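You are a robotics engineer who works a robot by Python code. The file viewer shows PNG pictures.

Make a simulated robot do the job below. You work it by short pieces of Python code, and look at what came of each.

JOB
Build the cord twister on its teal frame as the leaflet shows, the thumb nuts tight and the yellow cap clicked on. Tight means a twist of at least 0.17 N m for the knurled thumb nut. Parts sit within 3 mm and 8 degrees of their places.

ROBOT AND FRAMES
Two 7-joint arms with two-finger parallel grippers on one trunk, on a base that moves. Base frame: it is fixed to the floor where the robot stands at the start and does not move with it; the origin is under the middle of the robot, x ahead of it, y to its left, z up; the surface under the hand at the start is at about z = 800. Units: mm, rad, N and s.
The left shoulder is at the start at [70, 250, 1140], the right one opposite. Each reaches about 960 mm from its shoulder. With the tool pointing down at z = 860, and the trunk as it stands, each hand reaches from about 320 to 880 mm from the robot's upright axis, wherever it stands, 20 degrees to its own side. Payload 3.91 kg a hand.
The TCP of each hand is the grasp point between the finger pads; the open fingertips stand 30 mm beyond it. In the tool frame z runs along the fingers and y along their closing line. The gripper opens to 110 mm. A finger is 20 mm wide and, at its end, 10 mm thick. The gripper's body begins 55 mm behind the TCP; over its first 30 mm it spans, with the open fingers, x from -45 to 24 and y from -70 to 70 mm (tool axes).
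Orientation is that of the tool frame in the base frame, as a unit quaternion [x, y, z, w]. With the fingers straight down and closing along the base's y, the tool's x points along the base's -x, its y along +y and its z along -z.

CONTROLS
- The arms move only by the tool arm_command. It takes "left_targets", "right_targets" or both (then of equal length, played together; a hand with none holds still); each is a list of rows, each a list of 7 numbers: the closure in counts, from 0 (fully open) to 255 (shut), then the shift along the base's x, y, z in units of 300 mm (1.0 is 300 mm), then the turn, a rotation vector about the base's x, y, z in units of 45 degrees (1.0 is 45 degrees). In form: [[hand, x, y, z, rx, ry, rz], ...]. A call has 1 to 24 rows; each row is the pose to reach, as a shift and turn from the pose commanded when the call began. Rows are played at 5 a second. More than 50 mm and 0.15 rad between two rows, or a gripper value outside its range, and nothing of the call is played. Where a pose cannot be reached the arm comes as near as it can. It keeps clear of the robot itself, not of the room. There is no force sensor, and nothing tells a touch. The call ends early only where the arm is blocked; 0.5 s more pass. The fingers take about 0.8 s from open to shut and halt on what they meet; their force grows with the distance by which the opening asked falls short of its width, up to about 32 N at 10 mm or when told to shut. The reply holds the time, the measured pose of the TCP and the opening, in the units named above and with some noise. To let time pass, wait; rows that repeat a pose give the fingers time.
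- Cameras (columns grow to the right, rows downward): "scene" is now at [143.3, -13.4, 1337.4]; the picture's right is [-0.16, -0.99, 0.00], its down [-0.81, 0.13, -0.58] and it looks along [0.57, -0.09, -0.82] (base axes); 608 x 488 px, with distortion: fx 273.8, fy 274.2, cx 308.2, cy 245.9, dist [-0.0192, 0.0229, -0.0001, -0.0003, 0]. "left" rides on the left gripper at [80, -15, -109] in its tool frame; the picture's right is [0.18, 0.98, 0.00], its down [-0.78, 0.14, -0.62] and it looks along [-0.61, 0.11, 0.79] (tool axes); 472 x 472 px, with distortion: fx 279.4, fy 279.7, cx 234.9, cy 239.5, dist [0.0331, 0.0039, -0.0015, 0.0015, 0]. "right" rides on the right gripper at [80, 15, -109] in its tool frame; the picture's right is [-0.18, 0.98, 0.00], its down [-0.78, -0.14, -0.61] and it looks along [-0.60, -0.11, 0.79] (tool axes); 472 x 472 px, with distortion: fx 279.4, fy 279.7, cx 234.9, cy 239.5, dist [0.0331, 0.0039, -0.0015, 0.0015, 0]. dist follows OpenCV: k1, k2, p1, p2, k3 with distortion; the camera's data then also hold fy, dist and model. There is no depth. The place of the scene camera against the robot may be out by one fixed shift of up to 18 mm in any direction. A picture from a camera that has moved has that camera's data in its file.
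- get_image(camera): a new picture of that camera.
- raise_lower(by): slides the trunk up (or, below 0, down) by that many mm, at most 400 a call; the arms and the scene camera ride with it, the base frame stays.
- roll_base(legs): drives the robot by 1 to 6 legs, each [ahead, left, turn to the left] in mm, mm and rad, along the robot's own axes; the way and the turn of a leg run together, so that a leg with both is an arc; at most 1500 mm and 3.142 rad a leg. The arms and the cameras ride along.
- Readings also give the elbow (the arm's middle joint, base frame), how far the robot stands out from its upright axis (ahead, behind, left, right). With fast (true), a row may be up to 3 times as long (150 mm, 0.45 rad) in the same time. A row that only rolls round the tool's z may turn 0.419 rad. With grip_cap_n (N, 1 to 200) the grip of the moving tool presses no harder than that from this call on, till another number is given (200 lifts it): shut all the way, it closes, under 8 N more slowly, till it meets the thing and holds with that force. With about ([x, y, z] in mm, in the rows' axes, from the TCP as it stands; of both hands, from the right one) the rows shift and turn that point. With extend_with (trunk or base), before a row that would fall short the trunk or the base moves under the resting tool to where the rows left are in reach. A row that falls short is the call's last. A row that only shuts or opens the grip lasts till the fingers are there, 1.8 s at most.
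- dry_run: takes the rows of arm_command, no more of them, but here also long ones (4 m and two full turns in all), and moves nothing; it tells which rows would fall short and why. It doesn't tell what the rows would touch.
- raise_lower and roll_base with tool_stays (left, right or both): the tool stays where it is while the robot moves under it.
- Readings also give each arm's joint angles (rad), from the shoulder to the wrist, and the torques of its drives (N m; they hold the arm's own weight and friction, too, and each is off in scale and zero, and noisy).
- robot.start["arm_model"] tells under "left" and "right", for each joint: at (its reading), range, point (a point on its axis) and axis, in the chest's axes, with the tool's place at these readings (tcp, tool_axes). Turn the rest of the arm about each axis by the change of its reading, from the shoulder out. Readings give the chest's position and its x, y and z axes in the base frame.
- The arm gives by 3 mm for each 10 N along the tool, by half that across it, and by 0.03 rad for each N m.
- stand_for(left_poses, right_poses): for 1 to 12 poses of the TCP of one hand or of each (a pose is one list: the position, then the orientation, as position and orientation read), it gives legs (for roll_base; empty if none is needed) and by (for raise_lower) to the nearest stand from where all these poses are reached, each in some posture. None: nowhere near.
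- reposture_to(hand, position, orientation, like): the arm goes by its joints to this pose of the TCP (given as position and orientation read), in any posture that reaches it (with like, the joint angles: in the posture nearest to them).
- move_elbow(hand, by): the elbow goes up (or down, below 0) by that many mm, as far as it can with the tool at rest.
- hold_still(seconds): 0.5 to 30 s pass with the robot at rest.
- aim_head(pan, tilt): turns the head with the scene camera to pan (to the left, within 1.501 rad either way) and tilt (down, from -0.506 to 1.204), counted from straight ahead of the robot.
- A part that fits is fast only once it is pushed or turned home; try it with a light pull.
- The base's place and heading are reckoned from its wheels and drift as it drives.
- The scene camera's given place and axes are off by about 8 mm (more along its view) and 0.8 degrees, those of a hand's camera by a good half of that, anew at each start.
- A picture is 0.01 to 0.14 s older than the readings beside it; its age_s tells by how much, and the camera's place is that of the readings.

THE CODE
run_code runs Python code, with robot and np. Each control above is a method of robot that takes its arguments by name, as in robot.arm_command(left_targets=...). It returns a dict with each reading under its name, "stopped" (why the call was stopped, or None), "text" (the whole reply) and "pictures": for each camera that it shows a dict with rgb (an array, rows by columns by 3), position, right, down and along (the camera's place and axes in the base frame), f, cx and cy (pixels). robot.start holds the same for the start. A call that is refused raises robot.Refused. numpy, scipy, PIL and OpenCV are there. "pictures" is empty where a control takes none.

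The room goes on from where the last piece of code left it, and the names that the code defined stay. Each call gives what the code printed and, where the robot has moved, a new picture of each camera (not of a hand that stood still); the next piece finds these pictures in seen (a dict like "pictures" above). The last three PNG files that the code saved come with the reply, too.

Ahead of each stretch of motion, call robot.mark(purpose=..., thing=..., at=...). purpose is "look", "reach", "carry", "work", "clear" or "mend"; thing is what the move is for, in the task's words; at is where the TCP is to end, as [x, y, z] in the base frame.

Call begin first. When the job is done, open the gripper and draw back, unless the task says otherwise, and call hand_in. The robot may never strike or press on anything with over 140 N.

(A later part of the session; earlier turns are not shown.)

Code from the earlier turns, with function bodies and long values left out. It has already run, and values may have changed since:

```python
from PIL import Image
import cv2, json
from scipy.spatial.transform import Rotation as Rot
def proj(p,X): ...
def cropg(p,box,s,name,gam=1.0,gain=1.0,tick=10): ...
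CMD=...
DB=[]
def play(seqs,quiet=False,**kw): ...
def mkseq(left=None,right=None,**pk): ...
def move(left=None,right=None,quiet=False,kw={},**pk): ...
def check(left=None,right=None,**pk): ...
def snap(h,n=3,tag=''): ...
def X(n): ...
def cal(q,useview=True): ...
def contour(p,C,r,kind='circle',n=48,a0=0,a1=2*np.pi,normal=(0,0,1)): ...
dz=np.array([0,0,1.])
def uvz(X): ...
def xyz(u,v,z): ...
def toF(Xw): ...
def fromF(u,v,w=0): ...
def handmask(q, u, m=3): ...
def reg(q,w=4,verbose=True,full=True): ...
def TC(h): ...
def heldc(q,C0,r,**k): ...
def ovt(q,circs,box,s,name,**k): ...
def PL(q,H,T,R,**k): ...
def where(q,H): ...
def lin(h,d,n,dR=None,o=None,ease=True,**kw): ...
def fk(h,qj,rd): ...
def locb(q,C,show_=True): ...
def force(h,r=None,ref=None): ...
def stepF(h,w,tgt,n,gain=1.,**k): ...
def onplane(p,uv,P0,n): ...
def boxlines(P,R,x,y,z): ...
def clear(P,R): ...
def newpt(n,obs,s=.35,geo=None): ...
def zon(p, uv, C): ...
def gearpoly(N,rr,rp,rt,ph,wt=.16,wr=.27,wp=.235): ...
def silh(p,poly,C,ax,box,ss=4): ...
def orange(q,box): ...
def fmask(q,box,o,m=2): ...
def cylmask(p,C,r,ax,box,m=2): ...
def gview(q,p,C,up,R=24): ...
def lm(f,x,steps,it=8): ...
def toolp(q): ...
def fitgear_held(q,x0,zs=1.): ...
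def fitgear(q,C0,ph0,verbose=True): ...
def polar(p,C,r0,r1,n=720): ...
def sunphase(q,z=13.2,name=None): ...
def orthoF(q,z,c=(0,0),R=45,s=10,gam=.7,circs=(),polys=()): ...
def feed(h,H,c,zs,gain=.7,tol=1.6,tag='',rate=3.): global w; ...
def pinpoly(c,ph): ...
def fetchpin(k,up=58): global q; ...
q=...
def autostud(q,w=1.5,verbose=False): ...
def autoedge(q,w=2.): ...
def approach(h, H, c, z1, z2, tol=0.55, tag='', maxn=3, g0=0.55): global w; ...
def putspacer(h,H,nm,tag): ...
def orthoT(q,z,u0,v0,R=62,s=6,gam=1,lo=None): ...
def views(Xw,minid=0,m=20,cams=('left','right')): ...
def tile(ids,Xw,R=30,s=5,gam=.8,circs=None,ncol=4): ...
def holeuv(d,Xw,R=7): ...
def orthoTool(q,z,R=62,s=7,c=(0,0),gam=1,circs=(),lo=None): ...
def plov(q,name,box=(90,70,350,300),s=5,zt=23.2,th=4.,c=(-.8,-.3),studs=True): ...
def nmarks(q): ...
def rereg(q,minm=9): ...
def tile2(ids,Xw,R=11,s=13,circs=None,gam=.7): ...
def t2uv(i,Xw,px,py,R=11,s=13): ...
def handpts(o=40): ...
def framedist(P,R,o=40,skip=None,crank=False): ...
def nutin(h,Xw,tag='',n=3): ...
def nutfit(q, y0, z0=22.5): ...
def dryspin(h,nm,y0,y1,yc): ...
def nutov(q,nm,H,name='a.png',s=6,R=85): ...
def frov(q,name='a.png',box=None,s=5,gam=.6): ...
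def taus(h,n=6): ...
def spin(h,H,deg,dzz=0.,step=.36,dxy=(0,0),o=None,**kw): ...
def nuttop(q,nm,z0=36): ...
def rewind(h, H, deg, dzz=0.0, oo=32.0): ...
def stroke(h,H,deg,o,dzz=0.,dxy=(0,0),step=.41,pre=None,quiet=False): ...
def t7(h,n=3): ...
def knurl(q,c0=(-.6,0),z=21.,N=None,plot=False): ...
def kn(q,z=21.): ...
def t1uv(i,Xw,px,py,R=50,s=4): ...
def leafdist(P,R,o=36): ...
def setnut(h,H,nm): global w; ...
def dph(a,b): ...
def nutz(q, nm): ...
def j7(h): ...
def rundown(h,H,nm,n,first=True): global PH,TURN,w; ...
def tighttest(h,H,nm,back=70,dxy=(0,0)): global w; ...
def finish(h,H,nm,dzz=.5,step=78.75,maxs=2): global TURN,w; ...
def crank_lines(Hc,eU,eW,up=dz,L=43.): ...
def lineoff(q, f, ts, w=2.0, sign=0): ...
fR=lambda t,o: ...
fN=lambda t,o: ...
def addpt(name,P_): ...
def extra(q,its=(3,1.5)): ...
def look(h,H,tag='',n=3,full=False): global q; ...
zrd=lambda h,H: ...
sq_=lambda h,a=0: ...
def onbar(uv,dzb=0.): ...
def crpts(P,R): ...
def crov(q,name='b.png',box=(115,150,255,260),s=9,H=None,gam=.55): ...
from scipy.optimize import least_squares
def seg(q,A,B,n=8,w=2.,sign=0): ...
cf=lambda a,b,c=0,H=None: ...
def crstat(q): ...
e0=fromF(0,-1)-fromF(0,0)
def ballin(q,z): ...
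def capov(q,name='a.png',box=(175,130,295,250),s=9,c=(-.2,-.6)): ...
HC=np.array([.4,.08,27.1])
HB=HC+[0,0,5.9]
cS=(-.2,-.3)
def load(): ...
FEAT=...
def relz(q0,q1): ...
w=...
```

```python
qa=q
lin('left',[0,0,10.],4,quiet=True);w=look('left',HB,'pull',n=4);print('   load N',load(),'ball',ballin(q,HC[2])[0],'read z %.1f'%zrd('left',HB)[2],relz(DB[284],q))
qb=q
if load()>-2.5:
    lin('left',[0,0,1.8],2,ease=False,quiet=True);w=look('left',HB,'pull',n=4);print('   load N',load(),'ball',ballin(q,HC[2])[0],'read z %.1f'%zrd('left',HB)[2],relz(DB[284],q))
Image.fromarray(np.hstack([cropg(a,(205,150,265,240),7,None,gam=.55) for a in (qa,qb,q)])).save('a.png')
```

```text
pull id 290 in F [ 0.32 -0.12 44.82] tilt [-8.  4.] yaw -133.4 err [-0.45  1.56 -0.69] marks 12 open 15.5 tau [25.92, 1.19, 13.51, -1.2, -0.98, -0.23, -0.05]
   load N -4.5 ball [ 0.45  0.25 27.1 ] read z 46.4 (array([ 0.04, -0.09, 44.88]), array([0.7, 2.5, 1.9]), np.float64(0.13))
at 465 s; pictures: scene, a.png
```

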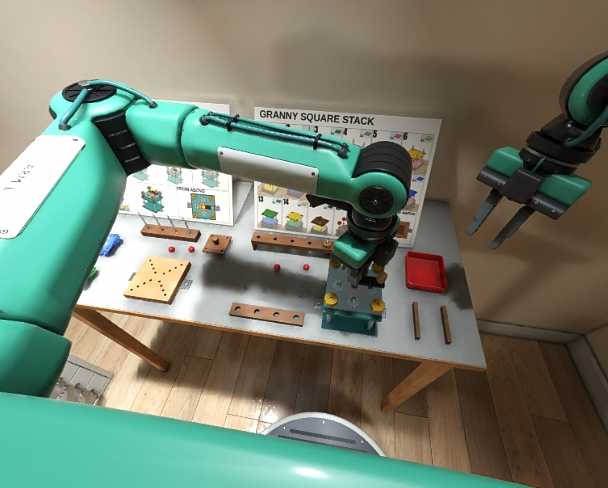

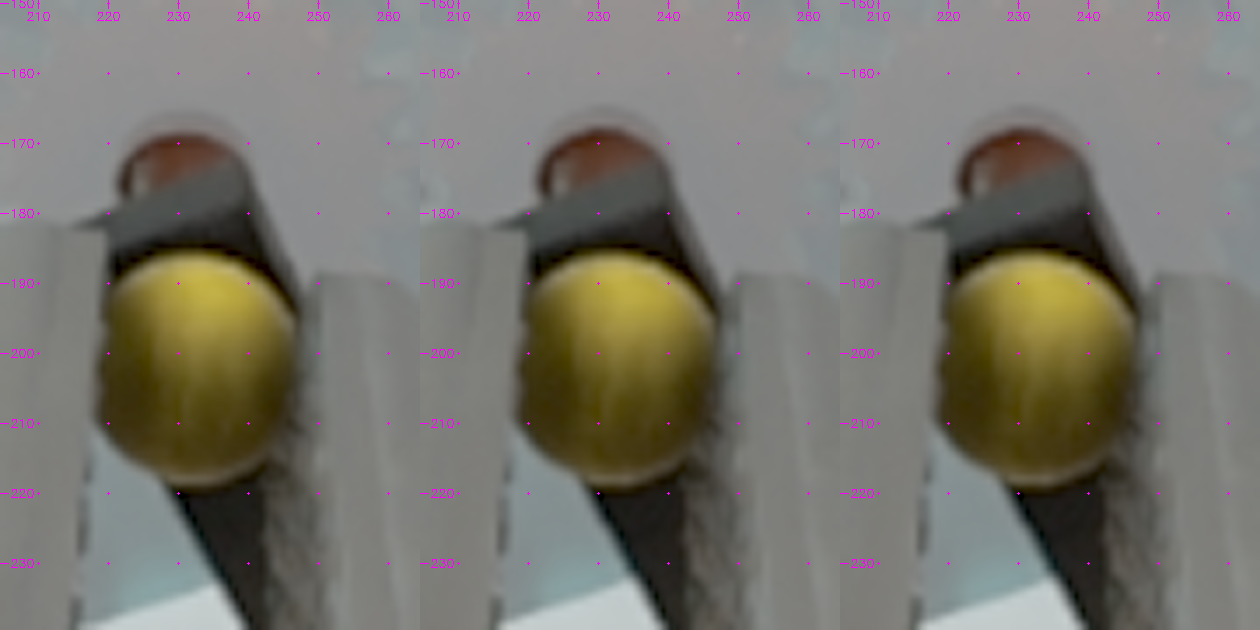

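```python
robot.mark(purpose='clear',thing='yellow cap',at=list(CMD['left'][0]+[0,0,60]))
p=CMD['left'][0]-1.2*dz;R0=CMD['left'][1]
play({'left':[(p,R0,6.),(p,R0,30.),(p,R0,30.)]},quiet=True)
p0=CMD['left'][0]
LW=[dict(p=p0+28*dz,o=30,v=100),dict(p=p0+[-6,25,62],o=45),dict(p=p0+[-25,85,110],o=70)]
print([framedist(s[0],s[1],s[2])[1] for s in mkseq(LW,None)['left']]);r=check(left=LW)
if 'every row' in r['text']:
    move(left=LW);w=look('left',HB,'final',n=6);frov(q,'a.png')
    qs=snap('scene',6,'final');cropg(qs,(300,235,410,345),9,'b.png',gam=.7,tick=0)
```

```text
[7.4, 28.6, 57.7, 83.8, 103.5, 110.3]
6 rows: every row is in reach
left t=467.4 cmd [ 339.29 -176.05 1063.29] err [-2.89  0.75  2.21] rot(mrad) [ 1. -2. -3.] open 70.4 
  q [1.787, 0.499, -1.442, 2.211, 1.859, -1.642, -0.438] tau [21.18, -0.4, 10.17, -2.98, -0.15, -0.16, -0.01] chest [-47.5, -173.3, 1145.2]
final id 291 in F [-39.38  79.4  156.49] tilt [2. 2.] yaw -133.5 err [-1.33  1.78  2.18] marks 11 open 70.4 tau [21.18, -0.4, 10.17, -2.98, -0.15, -0.16, -0.01]
(224, 99, 361, 242) 5 ['rb4', 'eF-33', 'eF-20', 'eF-7', 'eF7', 'eF50', 'eN-50', 'eN-7', 'eN7', 'eN20', 'eN33']
at 467 s; pictures: scene, left, a.png, b.png
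```

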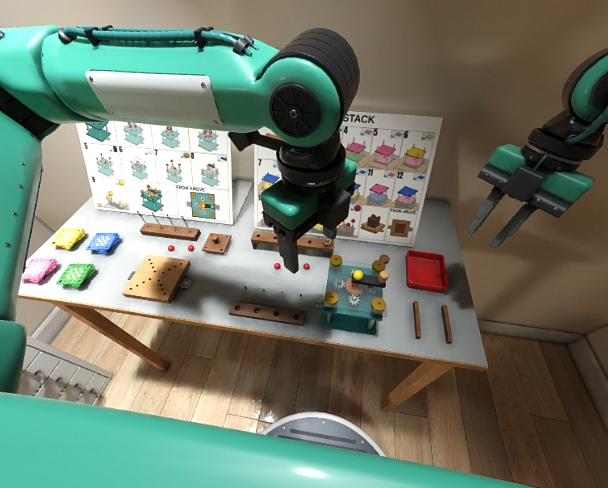

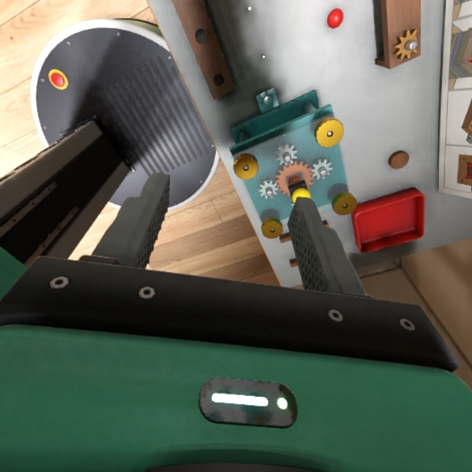

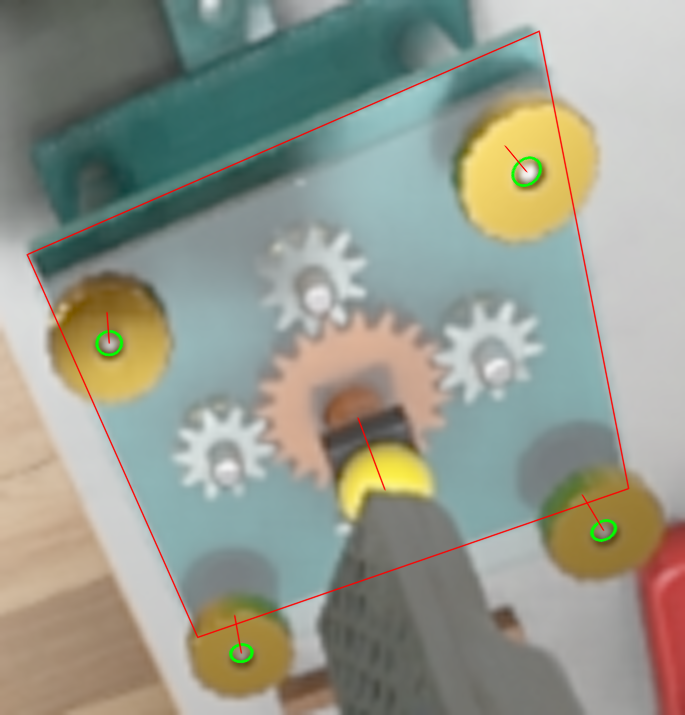

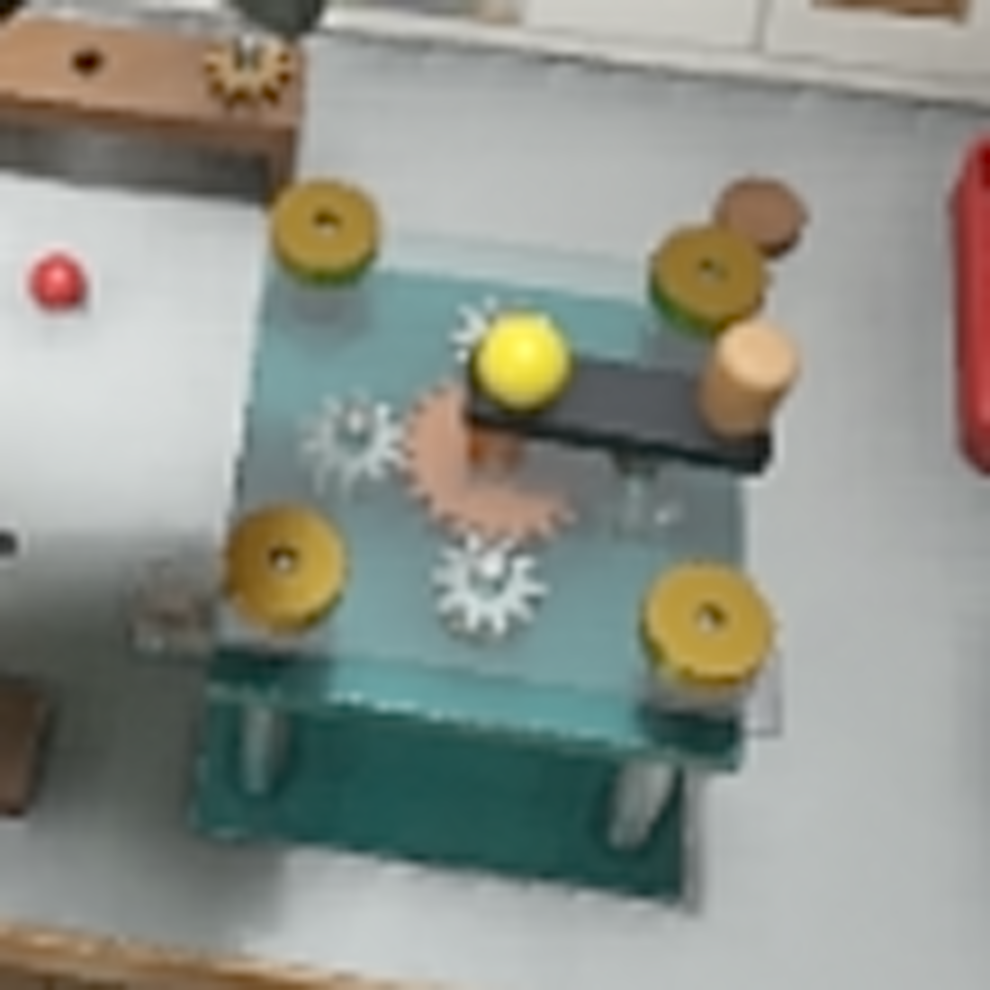

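```python
p=cal(qs)
# correct the scene view locally on the four nuts' holes
obs=np.array([(326,220),(709,268),(283,561),(709,617)])/9+[300,235]-.5+.5/9
Xn=np.array([X('nFL'),X('nFR'),X('nNL'),X('nNR')]);off=(obs-proj(p,Xn));print(off.round(1));off=off.mean(0)
im=cropg(qs,(335,255,405,315),16,None,gam=.7,tick=0)
T=lambda u:np.round(((u+off-np.array([335,255])+.5)*16-.5)*8).astype(np.int32)
for l in crank_lines(fromF(0,0,43.3),e0,np.cross(dz,e0)): cv2.polylines(im,[T(proj(p,np.array(l)))],False,(255,0,0),1,cv2.LINE_AA,3)
cv2.polylines(im,[T(contour(p,fromF(0,0,50),9,'ball',40)[0])],True,(0,0,255),1,cv2.LINE_AA,3);Image.fromarray(im).save('a.png')
sc=[d for d in DB if d['cam']=='scene' and 'f32' in d];print([(d['id'],d['tag']) for d in sc])
e=[d for d in sc if np.linalg.norm(d['position'][:2]-qs['position'][:2])<15][0];print(e['id'])
Image.fromarray(np.vstack([cropg(d,(0,170,520,380),2,None,gam=.8,tick=0) for d in (e,qs)])).save('b.png')
cropg(qs,(180,180,230,228),14,'c.png',gam=1,tick=0);
```

```text
[[-0.4  0. ]
 [-0.6  0.1]
 [-0.5  0.5]
 [-0.4  0.2]]
[(1, ''), (3, 'S0'), (6, 'S1'), (45, ''), (61, ''), (72, ''), (81, ''), (89, ''), (95, ''), (115, ''), (150, 's'), (292, 'final')]
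1
at 467 s; pictures: a.png, b.png, c.png
```

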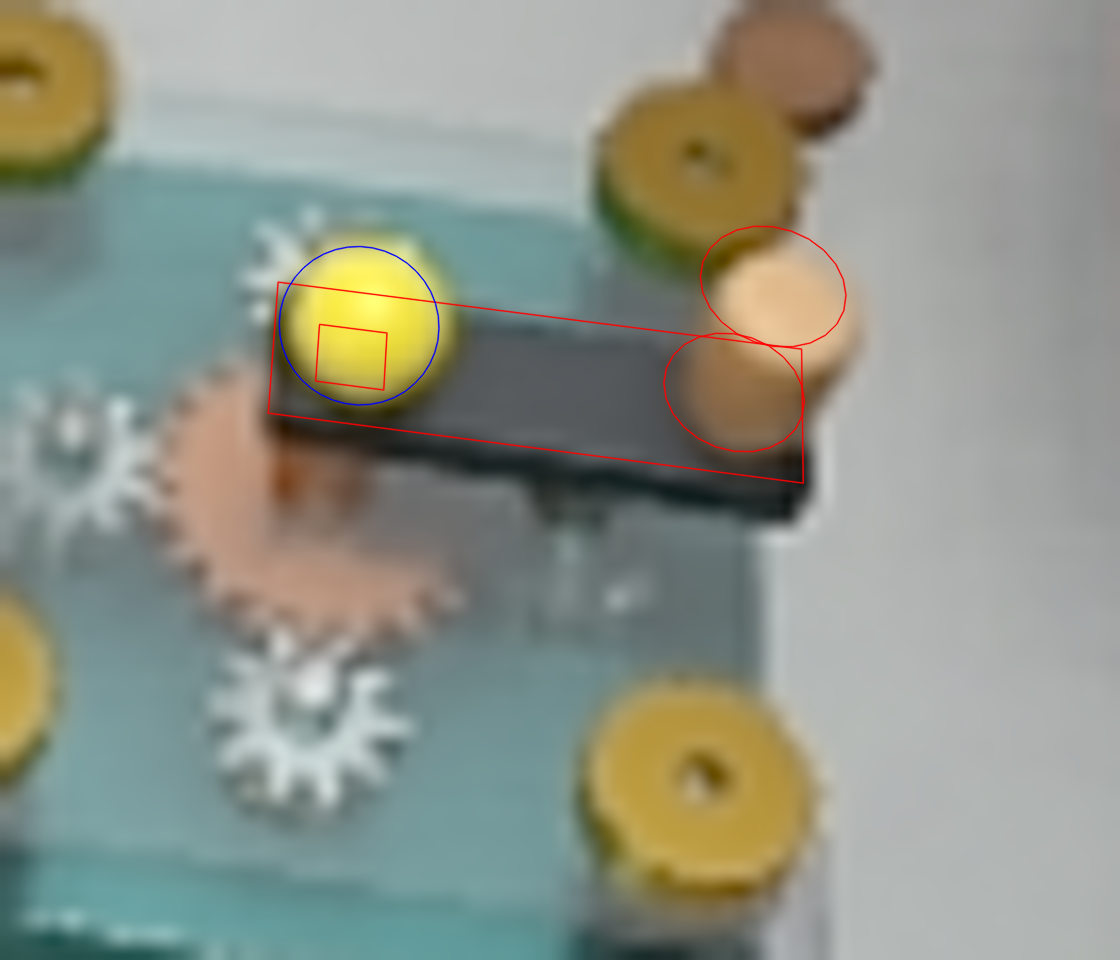

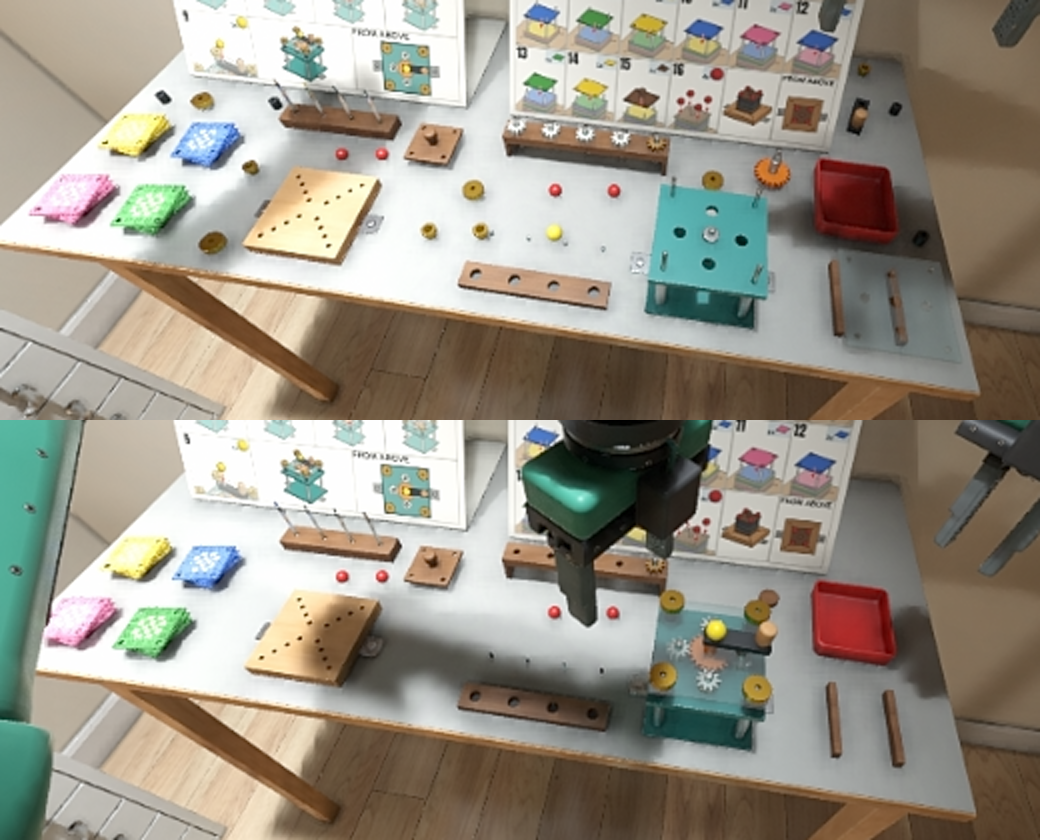

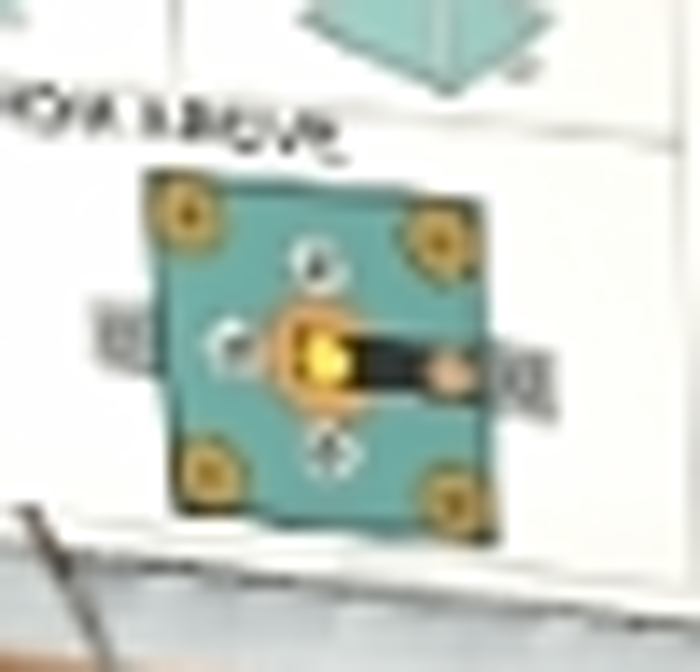

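Request:
hand_in()

```text
Handed in.
```

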